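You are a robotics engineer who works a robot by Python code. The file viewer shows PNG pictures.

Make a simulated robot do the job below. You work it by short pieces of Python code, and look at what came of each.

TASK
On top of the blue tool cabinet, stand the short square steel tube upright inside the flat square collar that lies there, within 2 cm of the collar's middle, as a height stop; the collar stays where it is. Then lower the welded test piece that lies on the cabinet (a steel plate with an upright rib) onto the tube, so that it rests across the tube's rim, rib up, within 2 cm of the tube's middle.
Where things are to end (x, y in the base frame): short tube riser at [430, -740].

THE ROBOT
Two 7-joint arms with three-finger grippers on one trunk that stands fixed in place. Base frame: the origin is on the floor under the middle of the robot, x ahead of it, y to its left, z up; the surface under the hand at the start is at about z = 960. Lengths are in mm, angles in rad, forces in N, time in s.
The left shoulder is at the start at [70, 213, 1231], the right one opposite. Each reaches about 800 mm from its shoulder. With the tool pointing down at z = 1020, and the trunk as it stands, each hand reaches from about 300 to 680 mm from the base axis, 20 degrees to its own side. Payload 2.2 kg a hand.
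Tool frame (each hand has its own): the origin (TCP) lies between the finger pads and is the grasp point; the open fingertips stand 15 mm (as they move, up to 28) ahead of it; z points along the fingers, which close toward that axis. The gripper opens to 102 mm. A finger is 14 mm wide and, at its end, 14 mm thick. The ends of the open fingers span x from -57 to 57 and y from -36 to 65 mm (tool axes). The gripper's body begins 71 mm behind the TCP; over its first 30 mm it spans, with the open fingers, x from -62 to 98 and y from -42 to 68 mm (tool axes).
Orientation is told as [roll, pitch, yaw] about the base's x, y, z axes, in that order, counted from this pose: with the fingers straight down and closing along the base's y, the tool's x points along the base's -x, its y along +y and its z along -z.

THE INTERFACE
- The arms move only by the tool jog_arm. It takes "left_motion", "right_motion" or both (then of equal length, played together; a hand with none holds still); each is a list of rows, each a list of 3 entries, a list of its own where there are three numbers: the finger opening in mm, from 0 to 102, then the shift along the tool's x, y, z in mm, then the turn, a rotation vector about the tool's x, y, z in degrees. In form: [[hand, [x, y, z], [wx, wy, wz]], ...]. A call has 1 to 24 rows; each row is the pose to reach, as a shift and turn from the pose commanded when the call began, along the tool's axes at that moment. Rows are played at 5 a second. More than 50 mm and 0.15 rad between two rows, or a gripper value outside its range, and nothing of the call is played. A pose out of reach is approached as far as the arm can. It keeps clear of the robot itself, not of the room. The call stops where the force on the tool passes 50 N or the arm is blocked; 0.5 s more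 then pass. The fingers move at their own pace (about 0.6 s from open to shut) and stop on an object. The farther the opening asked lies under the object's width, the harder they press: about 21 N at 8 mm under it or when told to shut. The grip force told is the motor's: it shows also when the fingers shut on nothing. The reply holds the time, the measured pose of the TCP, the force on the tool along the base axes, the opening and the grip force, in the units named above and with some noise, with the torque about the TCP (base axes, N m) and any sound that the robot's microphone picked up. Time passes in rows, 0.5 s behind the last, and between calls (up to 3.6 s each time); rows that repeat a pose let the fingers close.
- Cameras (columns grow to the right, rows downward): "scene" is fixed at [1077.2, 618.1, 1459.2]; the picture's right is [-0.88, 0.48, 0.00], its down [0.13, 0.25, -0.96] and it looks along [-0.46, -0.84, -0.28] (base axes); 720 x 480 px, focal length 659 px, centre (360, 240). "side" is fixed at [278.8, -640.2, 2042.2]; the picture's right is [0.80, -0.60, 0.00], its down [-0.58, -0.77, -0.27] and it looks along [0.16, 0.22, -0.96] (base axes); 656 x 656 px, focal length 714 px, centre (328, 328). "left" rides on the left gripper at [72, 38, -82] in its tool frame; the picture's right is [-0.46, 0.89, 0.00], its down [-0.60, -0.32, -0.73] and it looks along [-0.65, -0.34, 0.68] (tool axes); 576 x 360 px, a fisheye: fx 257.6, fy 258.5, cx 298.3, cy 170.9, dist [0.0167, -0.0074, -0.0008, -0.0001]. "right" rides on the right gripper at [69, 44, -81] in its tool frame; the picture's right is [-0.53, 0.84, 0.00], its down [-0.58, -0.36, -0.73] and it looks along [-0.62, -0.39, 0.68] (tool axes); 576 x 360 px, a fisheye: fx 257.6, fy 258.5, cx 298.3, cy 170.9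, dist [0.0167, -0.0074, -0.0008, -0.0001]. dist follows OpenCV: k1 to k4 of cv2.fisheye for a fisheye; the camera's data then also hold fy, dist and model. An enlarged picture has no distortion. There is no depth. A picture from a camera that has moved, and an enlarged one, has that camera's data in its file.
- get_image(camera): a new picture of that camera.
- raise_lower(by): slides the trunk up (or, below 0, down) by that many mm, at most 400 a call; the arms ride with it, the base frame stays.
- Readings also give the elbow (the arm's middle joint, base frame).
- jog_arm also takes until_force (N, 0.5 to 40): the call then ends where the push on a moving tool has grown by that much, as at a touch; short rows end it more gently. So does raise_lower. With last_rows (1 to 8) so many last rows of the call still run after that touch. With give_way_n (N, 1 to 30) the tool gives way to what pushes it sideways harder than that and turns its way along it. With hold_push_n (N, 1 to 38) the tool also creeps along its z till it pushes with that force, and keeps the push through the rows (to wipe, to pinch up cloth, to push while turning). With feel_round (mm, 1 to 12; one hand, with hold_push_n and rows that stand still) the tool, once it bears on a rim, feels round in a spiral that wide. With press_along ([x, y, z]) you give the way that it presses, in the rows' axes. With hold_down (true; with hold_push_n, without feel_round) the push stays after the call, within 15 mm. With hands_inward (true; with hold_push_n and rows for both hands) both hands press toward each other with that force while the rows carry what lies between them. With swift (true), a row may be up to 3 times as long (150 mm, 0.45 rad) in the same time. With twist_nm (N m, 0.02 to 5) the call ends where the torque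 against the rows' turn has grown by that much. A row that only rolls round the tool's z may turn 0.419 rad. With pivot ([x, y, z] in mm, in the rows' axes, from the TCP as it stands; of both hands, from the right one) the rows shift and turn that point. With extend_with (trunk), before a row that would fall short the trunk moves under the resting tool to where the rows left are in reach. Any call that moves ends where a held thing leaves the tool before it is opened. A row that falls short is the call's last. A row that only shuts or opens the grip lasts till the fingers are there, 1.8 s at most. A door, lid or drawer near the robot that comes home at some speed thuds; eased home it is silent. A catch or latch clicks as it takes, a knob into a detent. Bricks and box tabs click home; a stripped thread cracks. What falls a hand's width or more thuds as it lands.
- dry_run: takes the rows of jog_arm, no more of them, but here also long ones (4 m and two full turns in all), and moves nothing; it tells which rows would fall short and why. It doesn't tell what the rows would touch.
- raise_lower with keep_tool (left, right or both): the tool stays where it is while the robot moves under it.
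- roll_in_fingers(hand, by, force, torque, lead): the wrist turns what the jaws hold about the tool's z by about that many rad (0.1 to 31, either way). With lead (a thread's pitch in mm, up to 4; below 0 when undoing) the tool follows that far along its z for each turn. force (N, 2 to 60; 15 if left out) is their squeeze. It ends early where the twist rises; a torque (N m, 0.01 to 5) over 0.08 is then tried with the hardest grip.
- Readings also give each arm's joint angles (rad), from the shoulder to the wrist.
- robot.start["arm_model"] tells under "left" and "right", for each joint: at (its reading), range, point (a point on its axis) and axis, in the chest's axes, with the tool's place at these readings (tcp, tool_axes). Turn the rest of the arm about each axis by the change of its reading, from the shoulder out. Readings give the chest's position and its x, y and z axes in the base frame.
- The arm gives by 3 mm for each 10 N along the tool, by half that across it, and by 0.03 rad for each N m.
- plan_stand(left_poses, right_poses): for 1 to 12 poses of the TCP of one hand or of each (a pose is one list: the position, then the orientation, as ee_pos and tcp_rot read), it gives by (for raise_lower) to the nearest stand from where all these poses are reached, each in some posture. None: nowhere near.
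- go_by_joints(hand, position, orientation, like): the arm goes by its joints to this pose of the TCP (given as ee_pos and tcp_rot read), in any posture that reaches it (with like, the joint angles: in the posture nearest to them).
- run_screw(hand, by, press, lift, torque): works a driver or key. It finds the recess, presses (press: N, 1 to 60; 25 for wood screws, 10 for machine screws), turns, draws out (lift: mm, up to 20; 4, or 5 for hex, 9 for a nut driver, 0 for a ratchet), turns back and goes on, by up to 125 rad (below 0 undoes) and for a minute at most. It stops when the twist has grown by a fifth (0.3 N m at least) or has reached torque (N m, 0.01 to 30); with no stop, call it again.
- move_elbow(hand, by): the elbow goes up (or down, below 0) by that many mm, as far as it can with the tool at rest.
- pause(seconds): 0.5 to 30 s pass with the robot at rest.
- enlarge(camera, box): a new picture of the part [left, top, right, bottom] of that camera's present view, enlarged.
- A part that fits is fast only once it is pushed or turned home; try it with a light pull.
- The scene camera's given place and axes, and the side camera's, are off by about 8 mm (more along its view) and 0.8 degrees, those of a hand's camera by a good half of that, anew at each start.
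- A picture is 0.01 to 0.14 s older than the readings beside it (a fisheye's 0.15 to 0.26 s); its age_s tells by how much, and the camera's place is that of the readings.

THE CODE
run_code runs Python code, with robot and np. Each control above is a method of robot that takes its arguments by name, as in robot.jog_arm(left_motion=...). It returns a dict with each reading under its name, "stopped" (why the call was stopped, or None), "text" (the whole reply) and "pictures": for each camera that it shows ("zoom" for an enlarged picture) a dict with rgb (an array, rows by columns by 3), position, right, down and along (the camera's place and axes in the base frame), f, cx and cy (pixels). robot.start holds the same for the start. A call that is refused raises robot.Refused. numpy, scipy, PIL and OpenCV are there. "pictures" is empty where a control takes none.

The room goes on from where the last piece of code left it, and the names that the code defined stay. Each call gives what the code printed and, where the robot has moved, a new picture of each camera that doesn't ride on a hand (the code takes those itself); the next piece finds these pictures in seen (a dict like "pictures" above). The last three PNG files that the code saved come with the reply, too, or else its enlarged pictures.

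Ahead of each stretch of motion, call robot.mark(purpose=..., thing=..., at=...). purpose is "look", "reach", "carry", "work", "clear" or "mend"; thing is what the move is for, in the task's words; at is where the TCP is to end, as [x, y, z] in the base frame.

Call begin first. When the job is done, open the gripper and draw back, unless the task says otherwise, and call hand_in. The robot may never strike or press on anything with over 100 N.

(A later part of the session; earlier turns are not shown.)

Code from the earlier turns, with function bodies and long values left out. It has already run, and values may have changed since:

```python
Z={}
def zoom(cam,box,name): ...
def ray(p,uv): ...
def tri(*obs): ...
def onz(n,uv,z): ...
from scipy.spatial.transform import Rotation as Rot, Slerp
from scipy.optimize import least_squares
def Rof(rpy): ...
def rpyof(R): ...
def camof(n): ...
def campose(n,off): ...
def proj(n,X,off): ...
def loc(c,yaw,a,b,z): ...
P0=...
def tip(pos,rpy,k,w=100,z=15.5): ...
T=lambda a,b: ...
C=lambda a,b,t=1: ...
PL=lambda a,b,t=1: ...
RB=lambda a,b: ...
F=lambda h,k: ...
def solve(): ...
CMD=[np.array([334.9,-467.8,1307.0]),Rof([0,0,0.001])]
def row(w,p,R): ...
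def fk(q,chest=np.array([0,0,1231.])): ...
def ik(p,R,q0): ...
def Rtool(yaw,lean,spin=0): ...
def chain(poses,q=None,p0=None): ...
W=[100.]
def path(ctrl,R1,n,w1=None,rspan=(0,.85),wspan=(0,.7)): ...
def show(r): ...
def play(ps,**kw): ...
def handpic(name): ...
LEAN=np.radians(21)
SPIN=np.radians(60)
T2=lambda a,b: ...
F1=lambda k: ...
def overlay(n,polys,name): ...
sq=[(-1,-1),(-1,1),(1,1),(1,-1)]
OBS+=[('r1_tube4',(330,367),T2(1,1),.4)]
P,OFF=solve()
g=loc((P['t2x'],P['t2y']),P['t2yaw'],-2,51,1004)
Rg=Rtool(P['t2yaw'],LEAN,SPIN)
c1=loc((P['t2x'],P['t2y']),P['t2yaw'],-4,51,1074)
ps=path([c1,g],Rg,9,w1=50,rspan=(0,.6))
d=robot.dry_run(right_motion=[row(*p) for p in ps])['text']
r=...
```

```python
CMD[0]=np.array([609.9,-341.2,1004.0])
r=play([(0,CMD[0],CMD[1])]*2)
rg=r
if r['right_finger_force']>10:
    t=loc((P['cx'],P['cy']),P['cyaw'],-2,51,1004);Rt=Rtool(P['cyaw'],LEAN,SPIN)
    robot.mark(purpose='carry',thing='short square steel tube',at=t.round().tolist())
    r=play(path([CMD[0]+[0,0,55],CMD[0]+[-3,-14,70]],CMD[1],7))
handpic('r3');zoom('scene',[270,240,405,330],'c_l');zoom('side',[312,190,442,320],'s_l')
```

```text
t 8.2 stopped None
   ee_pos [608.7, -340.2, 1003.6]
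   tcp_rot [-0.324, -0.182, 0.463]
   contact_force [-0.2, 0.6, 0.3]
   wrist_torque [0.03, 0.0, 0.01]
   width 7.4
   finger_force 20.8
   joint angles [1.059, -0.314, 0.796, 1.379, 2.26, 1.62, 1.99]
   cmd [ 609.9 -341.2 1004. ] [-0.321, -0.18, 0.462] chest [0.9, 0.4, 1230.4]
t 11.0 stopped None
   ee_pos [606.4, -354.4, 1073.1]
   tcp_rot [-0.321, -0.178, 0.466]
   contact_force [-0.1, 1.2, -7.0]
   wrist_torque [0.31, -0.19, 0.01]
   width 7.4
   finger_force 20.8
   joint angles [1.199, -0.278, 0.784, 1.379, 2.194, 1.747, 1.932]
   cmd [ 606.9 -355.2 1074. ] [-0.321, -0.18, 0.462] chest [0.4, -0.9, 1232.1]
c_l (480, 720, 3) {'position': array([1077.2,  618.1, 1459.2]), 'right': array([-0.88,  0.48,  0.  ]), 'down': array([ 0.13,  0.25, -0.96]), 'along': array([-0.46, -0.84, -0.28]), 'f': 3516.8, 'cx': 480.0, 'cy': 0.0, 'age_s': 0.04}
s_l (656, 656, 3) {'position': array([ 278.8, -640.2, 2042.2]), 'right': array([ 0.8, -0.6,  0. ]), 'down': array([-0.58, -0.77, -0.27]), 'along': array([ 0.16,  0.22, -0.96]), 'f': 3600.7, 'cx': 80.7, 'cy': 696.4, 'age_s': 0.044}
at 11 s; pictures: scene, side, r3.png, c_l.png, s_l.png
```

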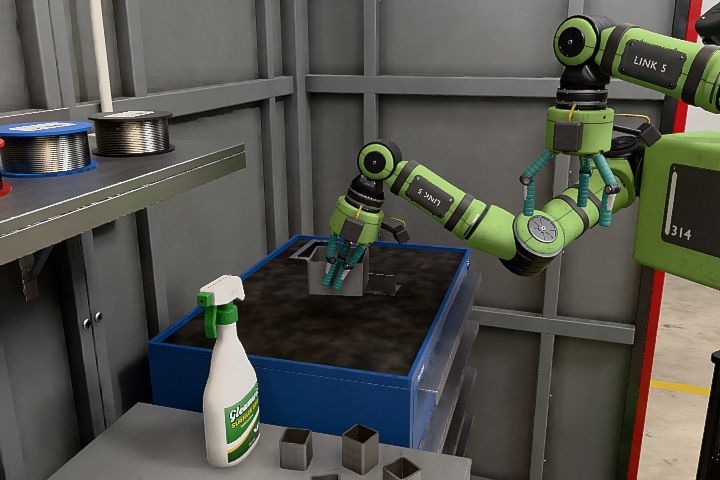

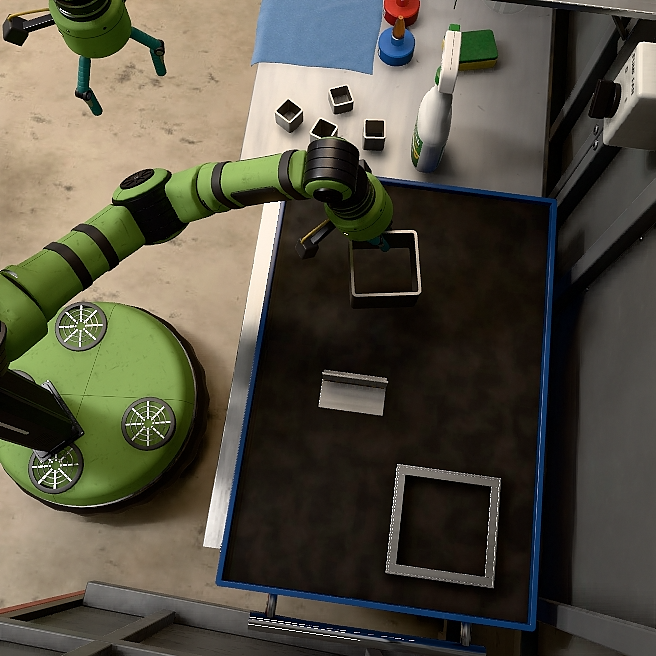

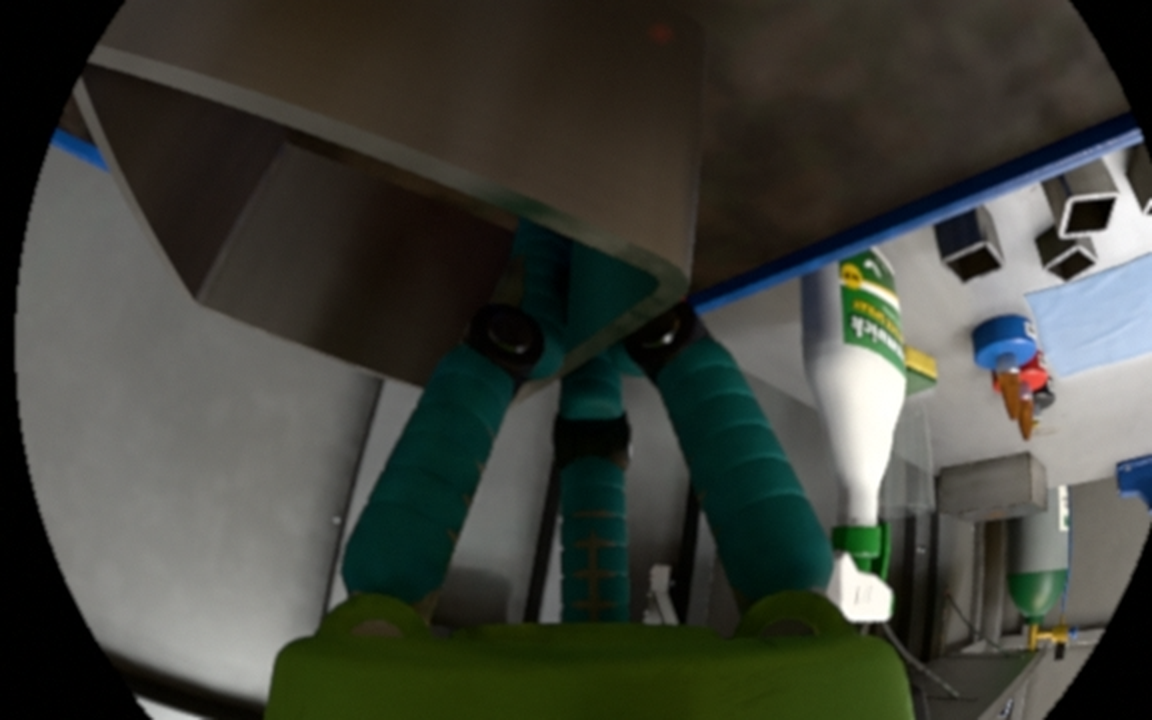

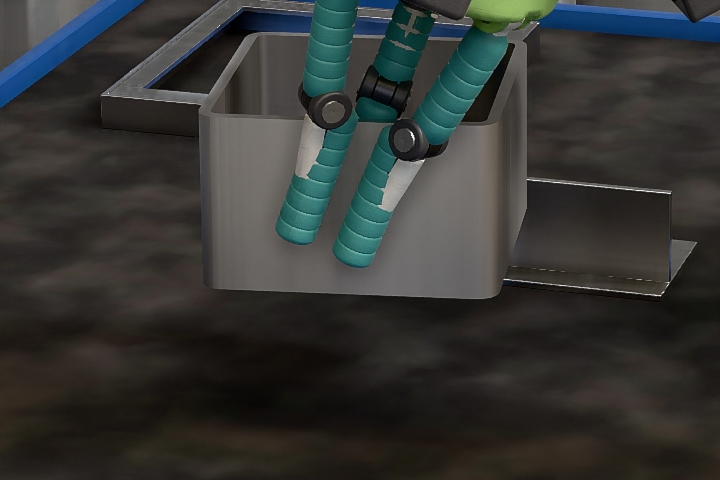

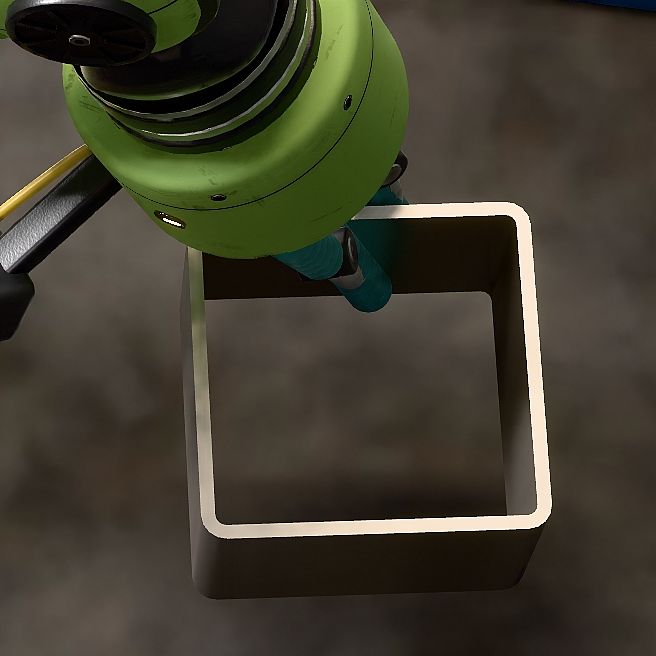

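```python
t=loc((P['cx'],P['cy']),P['cyaw'],-3,50.5,1004)
ps=path([t+[0,0,80],t+[0,0,30]],Rt,18)
d=robot.dry_run(right_motion=[row(*p) for p in ps]+[row(0,t,Rt)])['text'];print(d)
if 'every row' in d:
    r=play(ps)
    handpic('r4');zoom('scene',[270,195,390,275],'c_o');zoom('side',[370,450,520,600],'s_o')
```

```text
every row is in reach
t 15.8 stopped None
   ee_pos [461.8, -705.5, 1033.3]
   tcp_rot [-0.321, -0.178, 0.293]
   contact_force [0.4, -0.5, -7.1]
   wrist_torque [0.27, -0.23, -0.02]
   width 7.4
   finger_force 20.9
   joint angles [1.293, 0.562, 1.124, 0.852, 2.328, 1.506, 1.616]
   cmd [ 462.37 -705.81 1034.  ] [-0.321, -0.18, 0.29] chest [0.3, -0.8, 1230.8]
c_o (480, 720, 3) {'position': array([1077.2,  618.1, 1459.2]), 'right': array([-0.88,  0.48,  0.  ]), 'down': array([ 0.13,  0.25, -0.96]), 'along': array([-0.46, -0.84, -0.28]), 'f': 3956.4, 'cx': 540.0, 'cy': 270.0, 'age_s': 0.038}
s_o (656, 656, 3) {'position': array([ 278.8, -640.2, 2042.2]), 'right': array([ 0.8, -0.6,  0. ]), 'down': array([-0.58, -0.77, -0.27]), 'along': array([ 0.16,  0.22, -0.96]), 'f': 3120.6, 'cx': -183.7, 'cy': -533.5, 'age_s': 0.042}
at 16 s; pictures: scene, side, r4.png, c_o.png, s_o.png
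```

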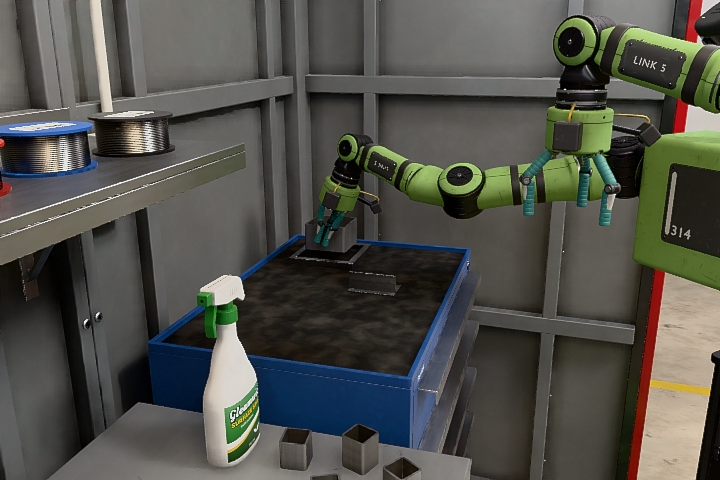

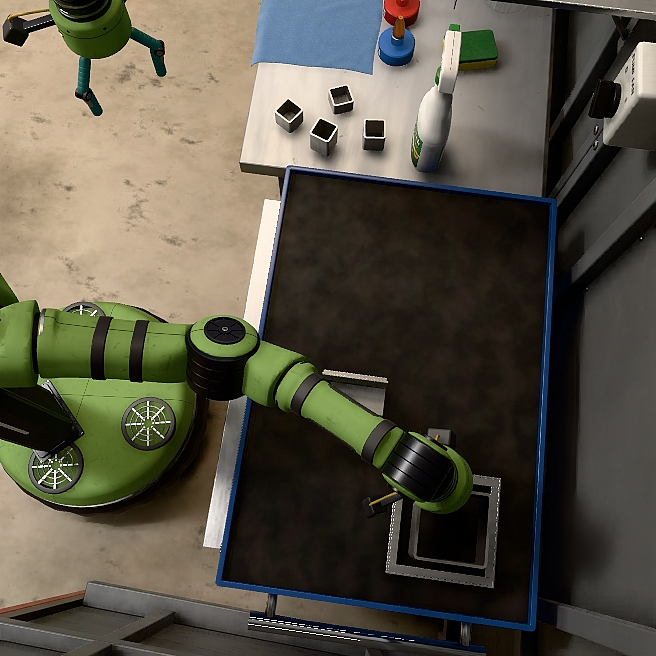

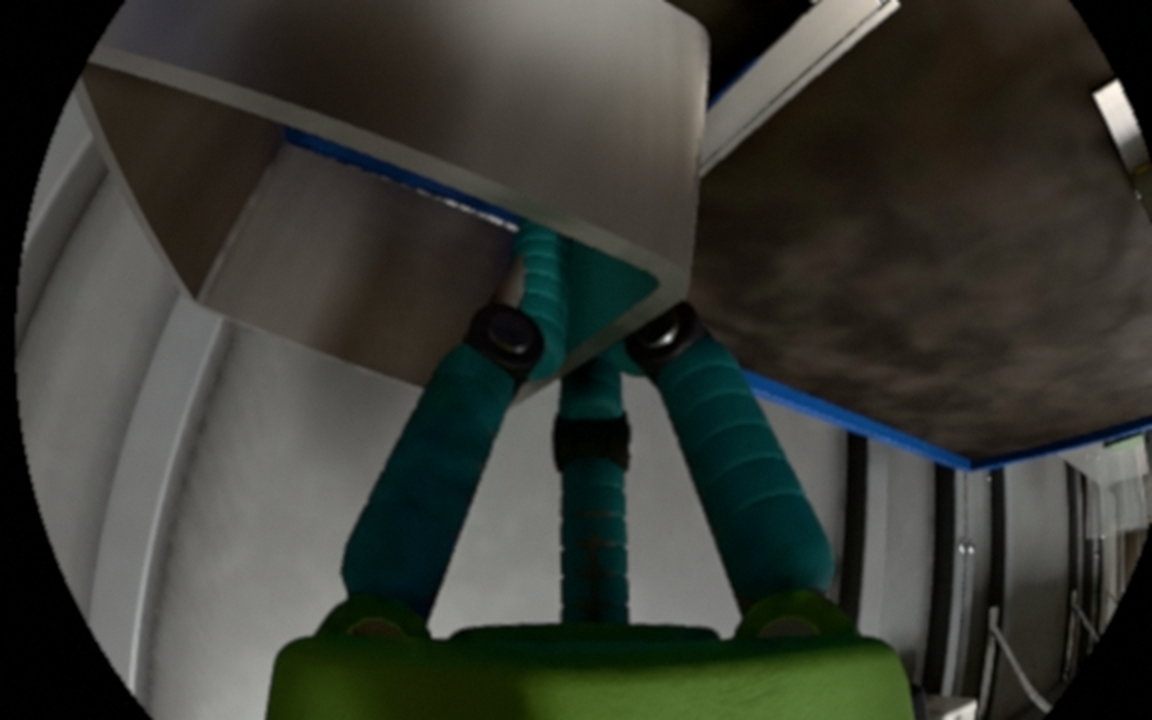

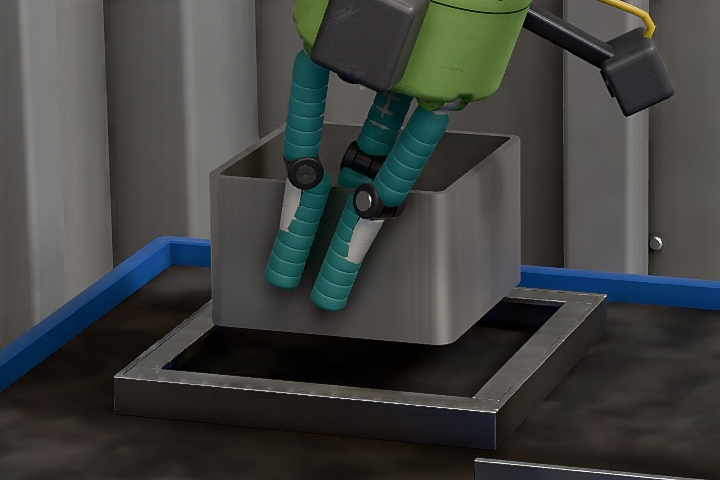

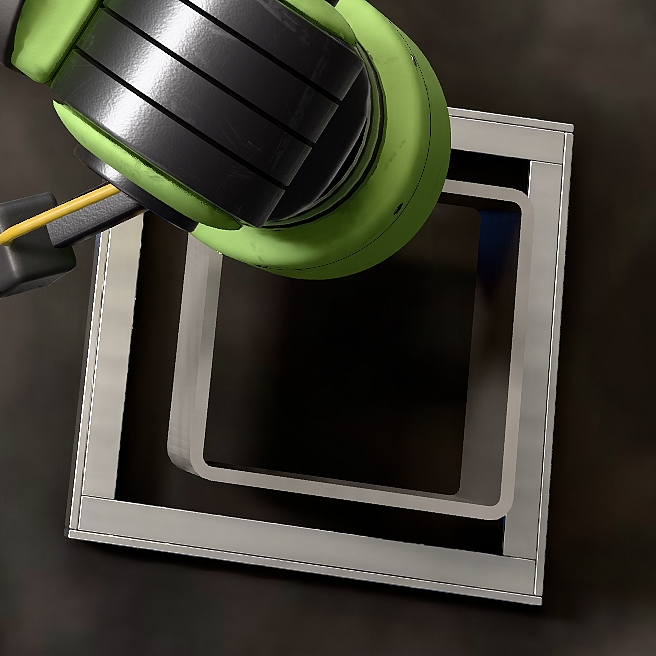

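```python
def cray(n,uv):
    p=Z[n];c,Rc=campose(n,OFF);d=Rc@np.array([(uv[0]-p['cx'])/p['f'],(uv[1]-p['cy'])/p['f'],1]);return c,d/np.linalg.norm(d)
def conz(n,uv,z):
    o,d=cray(n,uv);return o+d*(z-o[2])/d[2]
def incollar(x): return Rot.from_euler('z',-P['cyaw']).apply(np.array(x)-[P['cx'],P['cy'],P['z0']])
for uv in [(155,108),(529,160),(502,554),(114,499)]: print('inner',incollar(conz('s_collar',uv,P['z0']+P['ch'])))
def fitpose(obs,x0):
    def f(x):
        R=Rot.from_euler('xyz',x[3:]).as_matrix();r=[]
        for n,uv,l,s in obs:
            q,d=proj(n,x[:3]+R@np.array(l),OFF);r+=list((q-uv)*d/Z[n]['f']/s)
        return r
    s=least_squares(f,x0,x_scale=[1,1,1,.01,.01,.01]);print('res',s.fun.round(1));return s.x
x=fitpose([('s_o',(536,189),(50,50,60),.4),('s_o',(513,522),(50,-50,60),.4),('s_o',(188,479),(-50,-50,60),.4),
 ('c_o',(444,195),(-50,50,60),.8),('c_o',(205,175),(50,50,60),.8),('c_o',(524,136),(-50,-50,60),.8),('c_o',(447,346),(-50,50,0),.8)],[P['cx'],P['cy'],990,0,0,P['cyaw']])
print(incollar(x[:3]),np.degrees(x[3:]-[0,0,P['cyaw']]))
```

```text
inner [-64.31  64.04  15.39]
inner [63.89 64.06 15.39]
inner [ 64.18 -63.94  15.39]
inner [-64.43 -64.01  15.39]
res [ 0.   1.4  0.1 -0.4  1.  -1.2  2.4  0.3 -0.4 -0.4 -0.2  0.2  0.5 -0.1]
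[ 0.55 -1.13 29.66] [ 1.37 -0.76  0.33]
at 16 s; pictures: none, as the robot has not moved
```

```python
t=loc((P['cx'],P['cy']),P['cyaw'],-3.5,49,1003.3)
r=play(path([t+[0,0,12],t],Rt,9),until_force=9);print(r['text'][:300])
zoom('scene',[270,195,390,275],'c_o2');zoom('side',[370,450,520,600],'s_o2')
```

```text
t 18.3 stopped None
   ee_pos [459.2, -706.1, 1003.2]
   tcp_rot [-0.322, -0.175, 0.291]
   contact_force [0.3, -0.3, -5.2]
   wrist_torque [0.1, -0.16, -0.04]
   width 7.4
   finger_force 20.6
   joint angles [1.236, 0.548, 1.173, 0.853, 2.342, 1.456, 1.611]
   cmd [ 460.95 -706.51 1003.3 ] [-0.321, -0.18, 0.29] chest [0.1, -0.6, 1230.8]
clock: 18.3
left_ee_pos: [414.1, -12.2, 1243.7]
left_tcp_rot: [-0.002, 0.0, 0.001]
left_contact_force: [-0.4, 0.2, 0.1]
left_wrist_torque: [0.0, 0.01, 0.01]
left_width: 100.0
left_finger_force: 0.1
left_joint angles: [2.07, 0.202, -1.459, 1.477, 2.051, -1.81, 1.361]
left_elbow: [336.4, 246.1, 1377.4
c_o2 (480, 720, 3) {'position': array([1077.2,  618.1, 1459.2]), 'right': array([-0.88,  0.48,  0.  ]), 'down': array([ 0.13,  0.25, -0.96]), 'along': array([-0.46, -0.84, -0.28]), 'f': 3956.4, 'cx': 540.0, 'cy': 270.0, 'age_s': 0.03}
s_o2 (656, 656, 3) {'position': array([ 278.8, -640.2, 2042.2]), 'right': array([ 0.8, -0.6,  0. ]), 'down': array([-0.58, -0.77, -0.27]), 'along': array([ 0.16,  0.22, -0.96]), 'f': 3120.6, 'cx': -183.7, 'cy': -533.5, 'age_s': 0.034}
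at 18 s; pictures: scene, side, c_o2.png, s_o2.png
```

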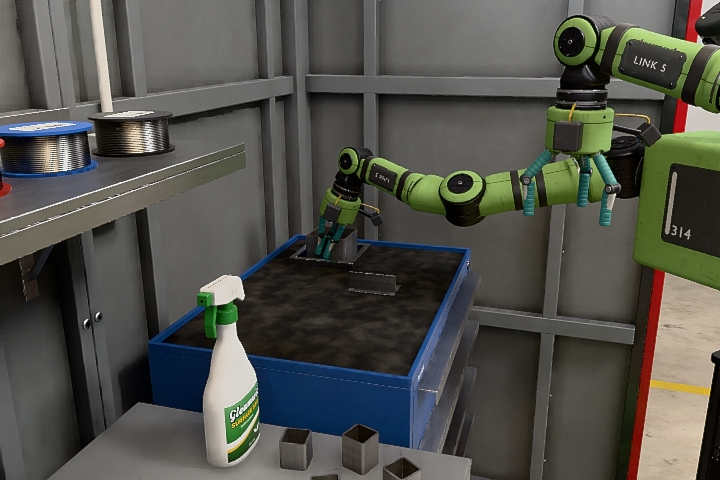

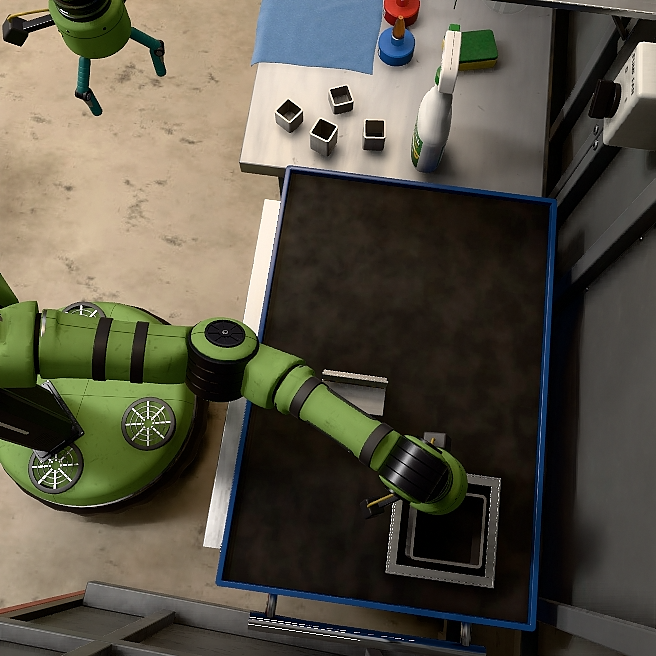

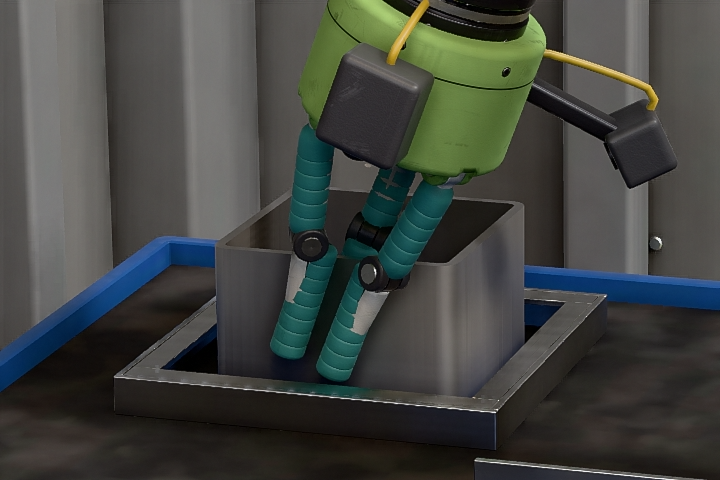

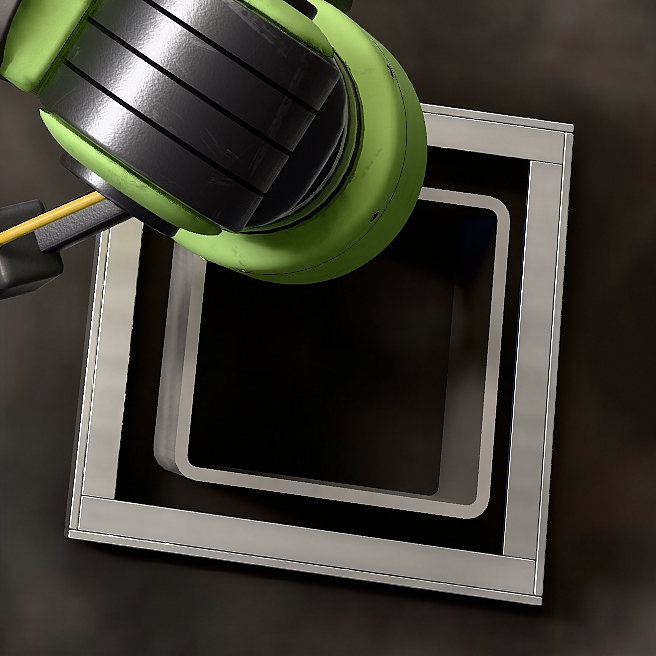

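```python
p0=CMD[0].copy();p1=p0+[0,0,-1.5];end=p0+[0,6,70]
robot.mark(purpose='clear',thing='short square steel tube',at=end.round().tolist())
CMD[0]=p1;W[0]=17
ps=path([p1+[0,0,60],end],CMD[1],7,w1=34,wspan=(.25,.9))
CMD[0]=p0
r=play([(0,p1,CMD[1]),(0,p1,CMD[1]),(17,p1,CMD[1]),(17,p1,CMD[1])]+ps);print([l for l in r['text'].split('\n') if 'sound' in l or 'heard' in l])
zoom('scene',[270,195,390,275],'c_o3');zoom('side',[370,450,520,600],'s_o3');zoom('scene',[315,245,435,325],'c_piece2')
```

```text
t 21.8 stopped None
   ee_pos [461.0, -699.4, 1074.1]
   tcp_rot [-0.325, -0.177, 0.293]
   contact_force [-0.3, -0.2, 0.1]
   wrist_torque [0.0, 0.01, 0.03]
   width 31.4
   finger_force 0.0
   joint angles [1.363, 0.557, 1.058, 0.883, 2.302, 1.583, 1.616]
   cmd [ 460.95 -700.51 1073.3 ] [-0.321, -0.18, 0.29] chest [-0.2, -0.2, 1232.7]
[]
c_o3 (480, 720, 3) {'position': array([1077.2,  618.1, 1459.2]), 'right': array([-0.88,  0.48,  0.  ]), 'down': array([ 0.13,  0.25, -0.96]), 'along': array([-0.46, -0.84, -0.28]), 'f': 3956.4, 'cx': 540.0, 'cy': 270.0, 'age_s': 0.051}
s_o3 (656, 656, 3) {'position': array([ 278.8, -640.2, 2042.2]), 'right': array([ 0.8, -0.6,  0. ]), 'down': array([-0.58, -0.77, -0.27]), 'along': array([ 0.16,  0.22, -0.96]), 'f': 3120.6, 'cx': -183.7, 'cy': -533.5, 'age_s': 0.055}
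c_piece2 (480, 720, 3) {'position': array([1077.2,  618.1, 1459.2]), 'right': array([-0.88,  0.48,  0.  ]), 'down': array([ 0.13,  0.25, -0.96]), 'along': array([-0.46, -0.84, -0.28]), 'f': 3956.4, 'cx': 270.0, 'cy': -30.0, 'age_s': 0.051}
at 22 s; pictures: scene, side, c_o3.png, s_o3.png, c_piece2.png
```

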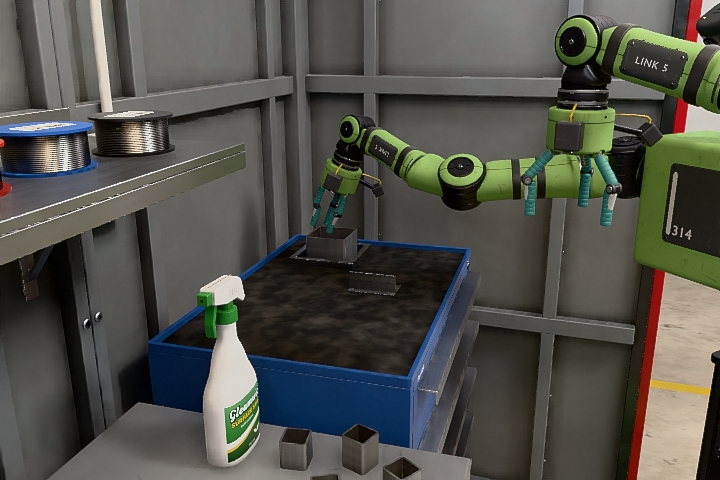

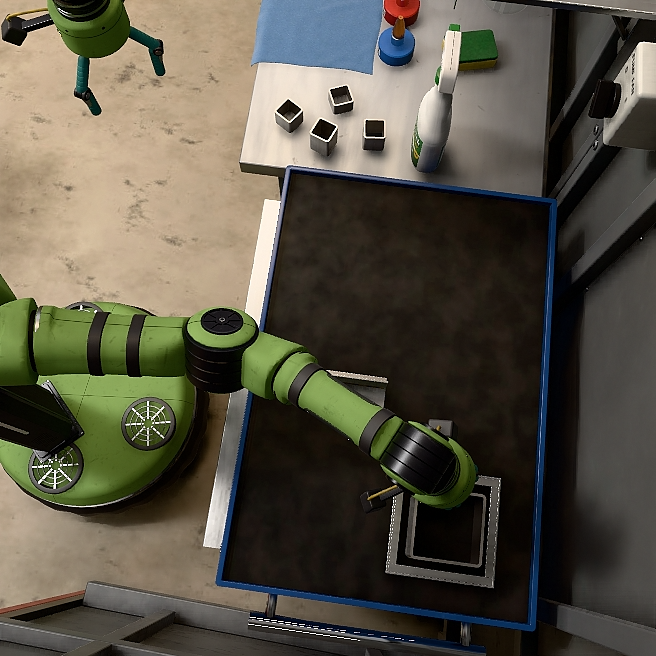

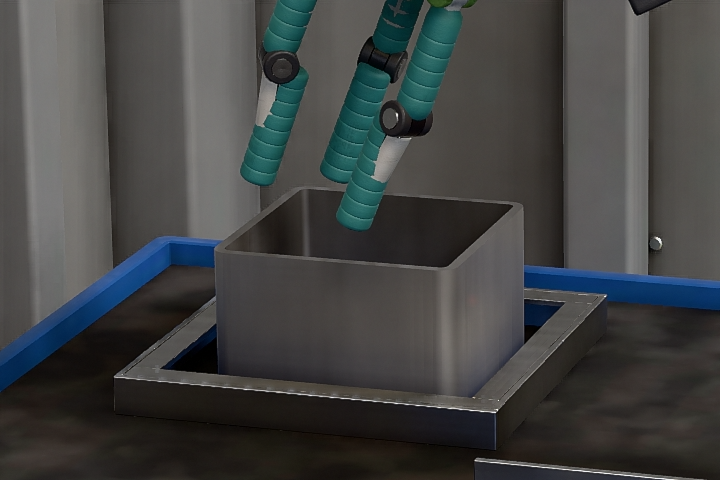

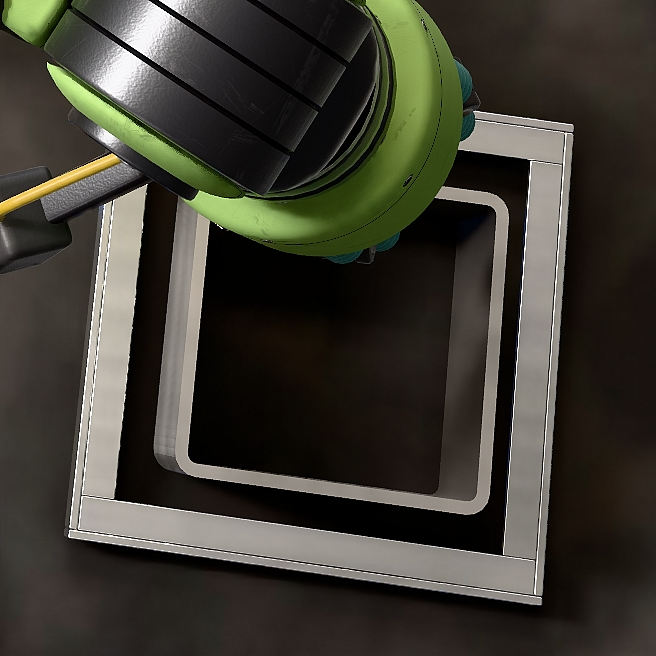

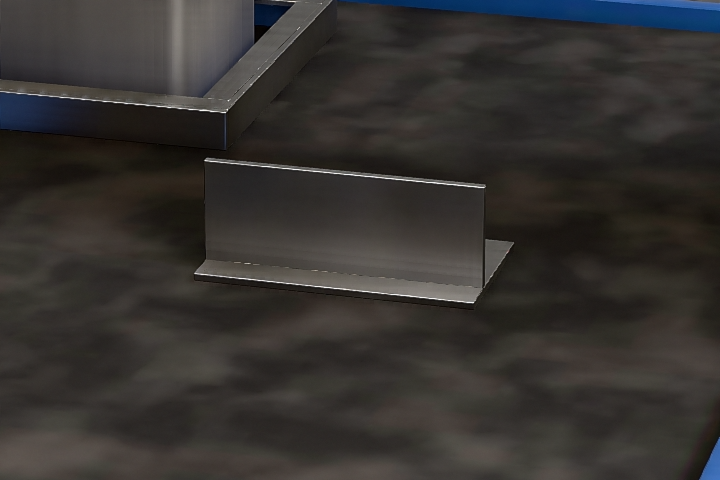

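```python
LEAN2=np.radians(23)
g2=loc((P['px'],P['py']),P['pyaw'],-6,18.2,1001.5);Rg2=Rtool(P['pyaw'],LEAN2,SPIN)
pre2=g2+[0,0,48]
y2=P['cyaw']-np.radians(22);t2=loc((P['cx'],P['cy']),y2,-6,15,1061.5);Rt2=Rtool(y2,LEAN2,SPIN)
ps=path([g2+[0,-10,85],pre2],Rg2,11,w1=40)
d=robot.dry_run(right_motion=[row(*p) for p in ps]+[row(40,g2,Rg2),row(40,g2+[0,0,90],Rg2),row(40,t2+[0,0,30],Rt2),row(40,t2,Rt2)])['text'];print(d)
if 'every row' in d:
    robot.mark(purpose='reach',thing='welded test piece',at=g2.round().tolist())
    r=play(ps);r5=r
    zoom('side',[370,450,520,600],'s_o4');zoom('scene',[315,225,435,305],'c_piece3');zoom('right',[170,0,400,200],'r5_piece')
```

```text
every row is in reach
t 24.3 stopped None
   ee_pos [452.7, -488.0, 1051.2]
   tcp_rot [-0.351, -0.197, 0.298]
   contact_force [0.4, -0.1, -0.3]
   wrist_torque [-0.01, 0.02, -0.03]
   width 37.5
   finger_force 0.0
   joint angles [1.215, -0.213, 1.136, 1.88, 2.093, 1.695, 1.422]
   cmd [ 453.16 -488.28 1049.5 ] [-0.352, -0.197, 0.298] chest [-0.2, -0.2, 1232.8]
s_o4 (656, 656, 3) {'position': array([ 278.8, -640.2, 2042.2]), 'right': array([ 0.8, -0.6,  0. ]), 'down': array([-0.58, -0.77, -0.27]), 'along': array([ 0.16,  0.22, -0.96]), 'f': 3120.6, 'cx': -183.7, 'cy': -533.5, 'age_s': 0.037}
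c_piece3 (480, 720, 3) {'position': array([1077.2,  618.1, 1459.2]), 'right': array([-0.88,  0.48,  0.  ]), 'down': array([ 0.13,  0.25, -0.96]), 'along': array([-0.46, -0.84, -0.28]), 'f': 3956.4, 'cx': 270.0, 'cy': 90.0, 'age_s': 0.033}
r5_piece (576, 576, 3) {'position': array([ 355.9, -445.6, 1096.6]), 'right': array([ 0.32,  0.93, -0.18]), 'down': array([0.42, 0.03, 0.91]), 'along': array([ 0.85, -0.37, -0.38]), 'f': 505.7, 'cx': 327.0, 'cy': 474.0, 'age_s': 0.231}
at 24 s; pictures: scene, side, s_o4.png, c_piece3.png, r5_piece.png
```

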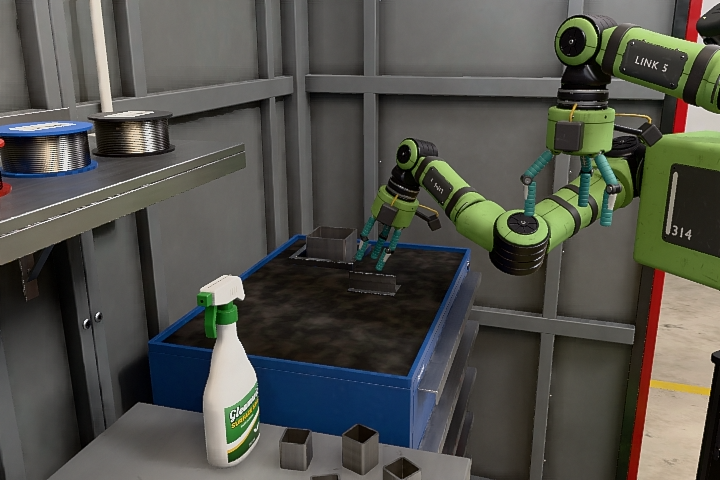

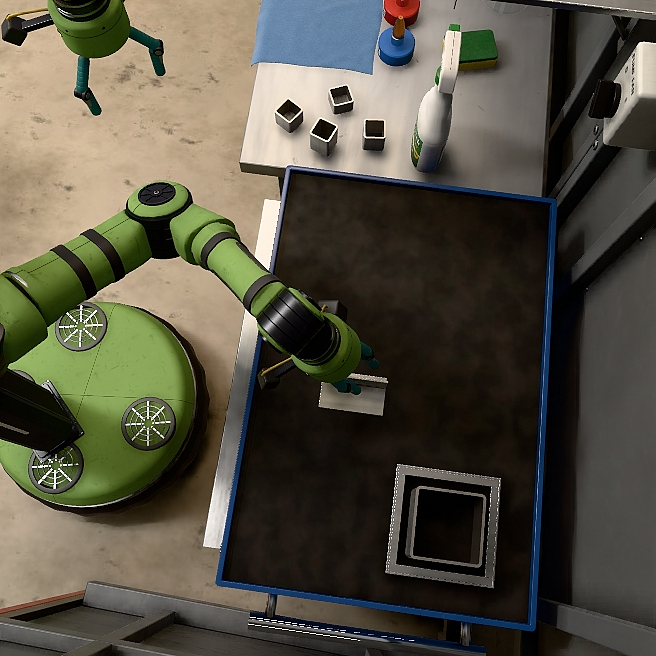

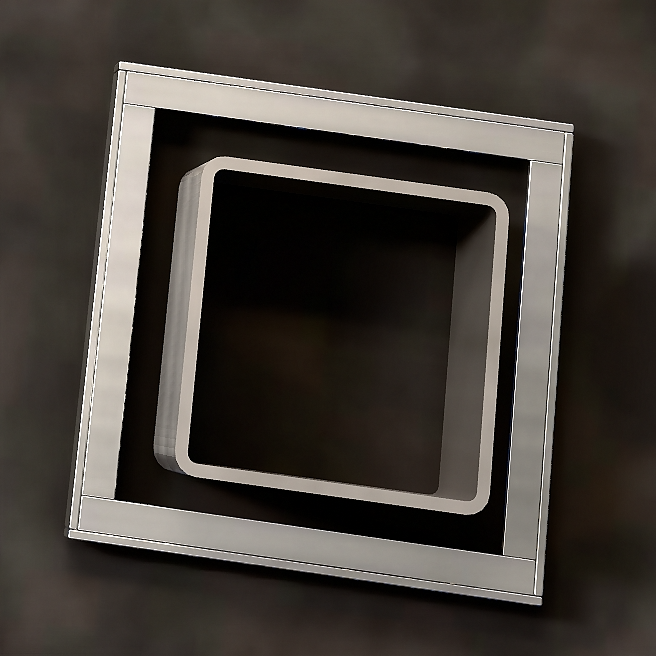

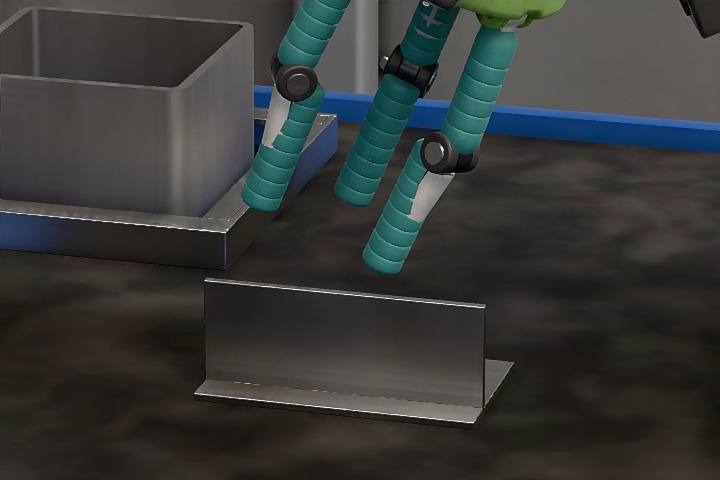

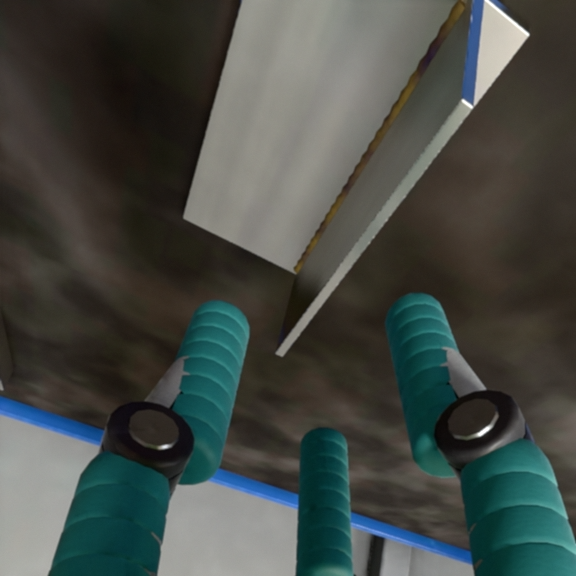

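```python
P0.update(P);P0.update(t3x=428,t3y=-744,t3yaw=-.78)
T3=lambda a,b:(lambda P:loc((P['t3x'],P['t3y']),P['t3yaw'],a*P['ts']/2,b*P['ts']/2,P['z0']+P['th']))
OBS+=[('r5_piece',(529,34),PL(-1,1),.5),('r5_piece',(183,218),PL(1,-1),.5),('r5_piece',(462,99),RB(-1,-1),.5),('r5_piece',(473,106),RB(-1,1),.5),('r5_piece',(275,353),RB(1,-1),.5),('r5_piece',(283,357),RB(1,1),.5),
('s_o4',(204.5,153.5),T3(-1,1),.4),('s_o4',(510.5,195.5),T3(1,1),.4),('s_o4',(489,517.5),T3(1,-1),.4),('s_o4',(174,475),T3(-1,-1),.4),
('c_o3',(449,271),T3(-1,1),.8),('c_o3',(210,250),T3(1,1),.8),('c_o3',(299,185),T3(1,-1),.8),('c_o3',(527,203),T3(-1,-1),.8)]
P,OFF=solve()
print('tube in collar',incollar([P['t3x'],P['t3y'],P['z0']]))
from scipy.spatial import ConvexHull
gx,gy=np.meshgrid(np.arange(-50,50.1,.5),np.arange(-50,50.1,.5));G=np.c_[gx.ravel(),gy.ravel()];G=G[np.abs(G).max(1)>=46]
def margin(th,d):
    R=Rot.from_euler('z',th).as_matrix()[:2,:2];L=(G-d)@R;s=L[(np.abs(L[:,0])<=50)&(np.abs(L[:,1])<=30)]
    try: h=ConvexHull(s)
    except Exception: return -99
    return -(h.equations@[0,6,1]).max()
for th in [0,-10,-15,-22,-26,-35,-45]:
    print(th,[round(min(margin(np.radians(th),e*np.array([np.cos(a),np.sin(a)])) for a in np.linspace(0,6.28,17)),1) for e in [0,3,5,8,10,12]])
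```

```text
{'z0': (np.float64(956.471), np.float64(0.67)), 'tx': (np.float64(641.167), np.float64(0.56)), 'ty': (np.float64(-356.394), np.float64(0.54)), 'tyaw': (np.float64(-0.652), np.float64(0.0)), 'ts': (np.float64(100.155), np.float64(0.16)), 'th': (np.float64(60.312), np.float64(0.32)), 'cx': (np.float64(427.342), np.float64(0.77)), 'cy': (np.float64(-742.738), np.float64(0.75)), 'cyaw': (np.float64(-0.79), np.float64(0.0)), 'cs': (np.float64(156.029), np.float64(0.31)), 'ch': (np.float64(14.758), np.float64(0.43)), 'px': (np.float64(444.013), np.float64(0.56)), 'py': (np.float64(-504.538), np.float64(0.52)), 'pyaw': (np.float64(-0.788), np.float64(0.0)), 'pl': (np.float64(99.907), np.float64(0.18)), 'pw': (np.float64(59.897), np.float64(0.29)), 'pt': (np.float64(1.825), np.float64(0.43)), 'ro': (np.float64(15.508), np.float64(0.21)), 'rh': (np.float64(38.985), np.float64(0.44)), 'rt': (np.float64(2.675), np.float64(0.27)), 't2x': (np.float64(582.89), np.float64(0.51)), 't2y': (np.float64(-383.46), np.float64(0.5)), 't2yaw': (np.float64(-0.621), np.float64(0.0)), 'tz49': (np.float64(29.476), np.float64(0.91)), 't3x': (np.float64(424.444), np.float64(0.74)), 't3y': (np.float64(-743.73), np.float64(0.72)), 't3yaw': (np.float64(-0.788), np.float64(0.0))}
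side [ -3.25   2.21 -13.74] [0.44 0.76 0.21]
scene [ -9.99  -0.74 -13.27] [-0.72  0.08  0.27]
right [-0.27  3.72  3.03] [0.26 0.55 0.46]
left [ 0.3   1.16 -2.02] [-0.17  0.02  0.11]
rms 0.760169958697605 [('s_lh', (551, 339), array([-2.7,  1.8])), ('r0_f2', (277, 172), array([ 1.5, -0.9])), ('c_tube2', (407, 253), array([-1.8, -1.2])), ('s_tube2', (305, 119), array([ 1.5, -0.9])), ('r1_tube4', (330, 367), array([ 1.1, -3. ])), ('r5_piece', (183, 218), array([-1.2,  1.5])), ('r5_piece', (275, 353), array([-0.5,  2. ])), ('c_o3', (449, 271), array([ 1.8, -0.3]))]
tube in collar [-1.34 -2.76  0.  ]
0 [np.float64(24.0), np.float64(23.5), np.float64(-41.4), np.float64(-40.4), np.float64(-38.9), np.float64(-41.4)]
-10 [np.float64(18.5), np.float64(10.8), np.float64(6.2), np.float64(0.7), np.float64(-37.8), np.float64(-38.6)]
-15 [np.float64(14.2), np.float64(9.4), np.float64(6.6), np.float64(3.1), np.float64(1.3), np.float64(-36.5)]
-22 [np.float64(23.9), np.float64(8.2), np.float64(6.7), np.float64(4.8), np.float64(3.8), np.float64(-4.7)]
-26 [np.float64(23.9), np.float64(9.3), np.float64(6.9), np.float64(4.9), np.float64(4.3), np.float64(3.8)]
-35 [np.float64(24.0), np.float64(24.0), np.float64(24.0), np.float64(6.0), np.float64(5.6), np.float64(4.7)]
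-45 [np.float64(23.7), np.float64(23.7), np.float64(23.6), np.float64(23.7), np.float64(23.6), np.float64(4.1)]
at 24 s; pictures: none, as the robot has not moved
```

```python
CMD[0]=np.array([452.8,-488.1,1050.8])
g2=loc((P['px'],P['py']),P['pyaw'],-6,18.0,1002.3)
y2=P['t3yaw']-np.radians(27);t2=loc((P['t3x'],P['t3y']),y2,-6,18.0,1062.3);Rt2=Rtool(y2,LEAN2,SPIN)
d=robot.dry_run(right_motion=[row(40,g2,Rg2),row(40,g2+[0,0,90],Rg2),row(40,t2+[0,0,30],Rt2),row(40,t2,Rt2),row(40,t2+[-10,20,55],Rt2)])['text'];print(d)
chain([(g2,Rg2),(t2+[0,0,30],Rt2),(t2,Rt2)],r5['right_joint angles'])
if 'every row' in d:
    r=play(path([g2],Rg2,6)+[(40,g2,Rg2),(0,g2,Rg2),(0,g2,Rg2)]);r6=r
    zoom('side',[300,340,410,450],'s_piece6');zoom('scene',[315,225,435,305],'c_piece6');zoom('right',[170,30,420,230],'r6_piece')
```

```text
every row is in reach
   [ 1.13 -0.24  1.2   1.88  2.18  1.61  1.44] 0.0 reach 390 elbow [ 345. -167. 1113.]
   [1.49 0.59 1.12 0.74 1.99 1.44 2.09] 0.0 reach 561 elbow [ 306. -403. 1224.]
   [1.42 0.58 1.17 0.77 2.02 1.4  2.09] 0.0 reach 559 elbow [ 308. -400. 1206.]
t 26.8 stopped None
   ee_pos [450.9, -487.8, 1001.2]
   tcp_rot [-0.357, -0.191, 0.298]
   contact_force [0.7, -1.0, -0.5]
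   wrist_torque [0.05, 0.0, 0.02]
   width 5.4
   finger_force 21.4
   joint angles [1.129, -0.25, 1.21, 1.878, 2.18, 1.597, 1.436]
   cmd [ 452.54 -487.59 1002.3 ] [-0.352, -0.197, 0.298] chest [-0.2, -0.3, 1232.8]
s_piece6 (656, 656, 3) {'position': array([ 278.8, -640.2, 2042.2]), 'right': array([ 0.8, -0.6,  0. ]), 'down': array([-0.58, -0.77, -0.27]), 'along': array([ 0.16,  0.22, -0.96]), 'f': 4255.4, 'cx': 167.0, 'cy': -71.6, 'age_s': 0.036}
c_piece6 (480, 720, 3) {'position': array([1077.2,  618.1, 1459.2]), 'right': array([-0.88,  0.48,  0.  ]), 'down': array([ 0.13,  0.25, -0.96]), 'along': array([-0.46, -0.84, -0.28]), 'f': 3956.4, 'cx': 270.0, 'cy': 90.0, 'age_s': 0.032}
r6_piece (576, 576, 3) {'position': array([ 355.5, -444.7, 1045.5]), 'right': array([ 0.32,  0.93, -0.19]), 'down': array([0.42, 0.04, 0.91]), 'along': array([ 0.85, -0.37, -0.38]), 'f': 488.8, 'cx': 296.9, 'cy': 388.5, 'age_s': 0.23}
at 27 s; pictures: scene, side, s_piece6.png, c_piece6.png, r6_piece.png
```

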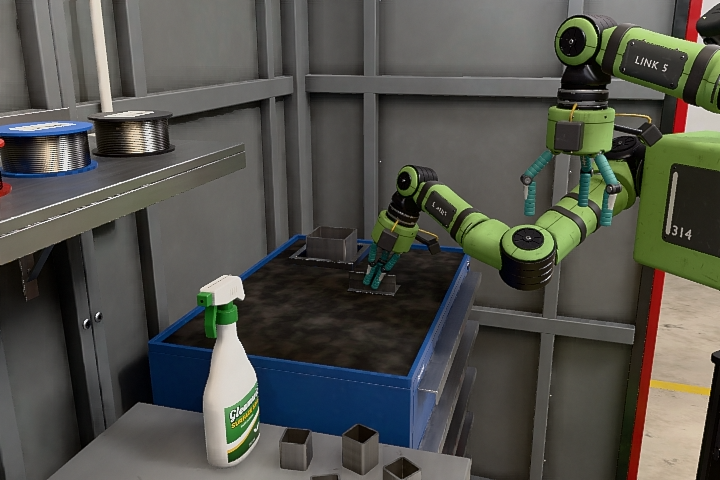

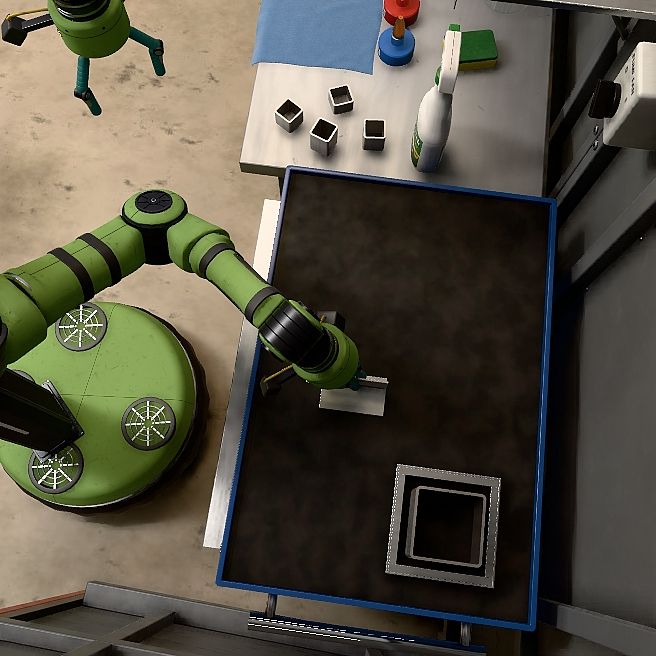

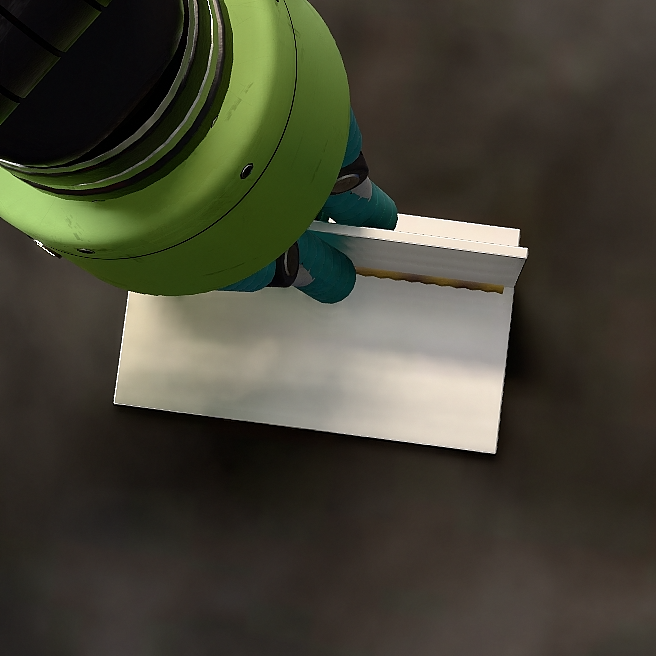

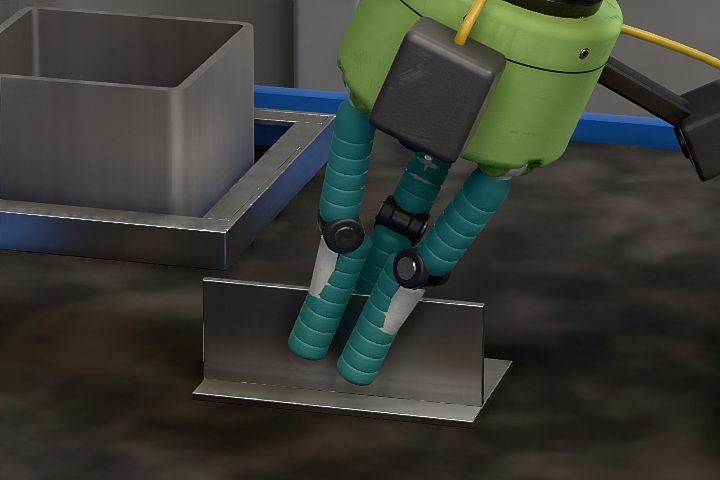

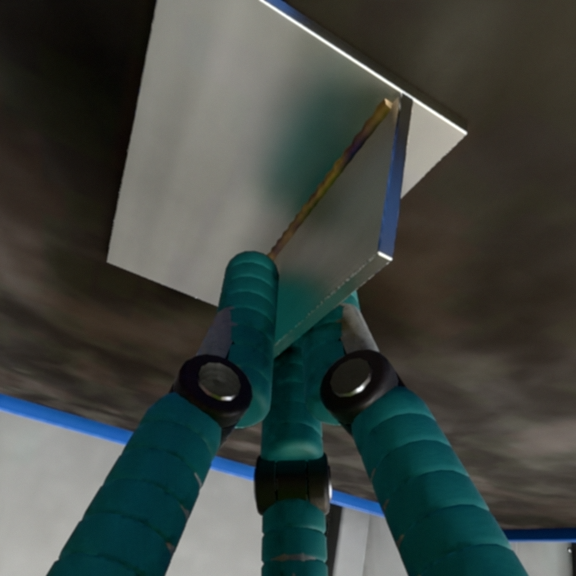

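```python
t2=loc((P['t3x'],P['t3y']),y2,-6.7,18.7,1062.3)
ps=path([g2+[0,0,105],t2+[0,0,48],t2+[0,0,14]],Rt2,17,rspan=(.15,.85))
print([(round(np.linalg.norm(p[1][:2]-t2[:2])),round(p[1][2]-t2[2])) for p in ps])
d=robot.dry_run(right_motion=[row(*p) for p in ps])['text'];print(d)
ok=all(p[1][2]-t2[2]>12 for p in ps if np.linalg.norm(p[1][:2]-t2[:2])<160)
if 'every row' in d and ok:
    robot.mark(purpose='carry',thing='welded test piece',at=t2.round().tolist())
    r=play(ps);r7=r
    zoom('side',[370,450,520,600],'s_o7');zoom('scene',[270,180,390,260],'c_o7');zoom('right',[150,0,420,230],'r7_piece')
```

```text
[(244, -57), (244, -48), (242, -34), (237, -16), (228, 4), (211, 22), (188, 35), (161, 43), (133, 46), (106, 47), (79, 46), (54, 44), (33, 40), (15, 34), (4, 25), (0, 17), (0, 14)]
every row is in reach
t 30.7 stopped None
   ee_pos [439.5, -732.5, 1074.9]
   tcp_rot [-0.357, -0.205, -0.174]
   contact_force [-0.3, 0.6, -2.3]
   wrist_torque [0.03, -0.01, 0.0]
   width 5.4
   finger_force 21.2
   joint angles [1.457, 0.564, 1.183, 0.792, 1.981, 1.407, 2.063]
   cmd [ 440.19 -731.62 1076.3 ] [-0.352, -0.197, -0.177] chest [0.1, -0.6, 1231.7]
s_o7 (656, 656, 3) {'position': array([ 278.8, -640.2, 2042.2]), 'right': array([ 0.8, -0.6,  0. ]), 'down': array([-0.58, -0.77, -0.27]), 'along': array([ 0.16,  0.22, -0.96]), 'f': 3120.6, 'cx': -183.7, 'cy': -533.5, 'age_s': 0.034}
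c_o7 (480, 720, 3) {'position': array([1077.2,  618.1, 1459.2]), 'right': array([-0.88,  0.48,  0.  ]), 'down': array([ 0.13,  0.25, -0.96]), 'along': array([-0.46, -0.84, -0.28]), 'f': 3956.4, 'cx': 540.0, 'cy': 360.0, 'age_s': 0.03}
r7_piece (576, 576, 3) {'position': array([ 373. , -650.2, 1120.4]), 'right': array([ 0.71,  0.68, -0.18]), 'down': array([ 0.38, -0.15,  0.91]), 'along': array([ 0.59, -0.72, -0.37]), 'f': 415.9, 'cx': 323.5, 'cy': 419.3, 'age_s': 0.228}
at 31 s; pictures: scene, side, s_o7.png, c_o7.png, r7_piece.png
```

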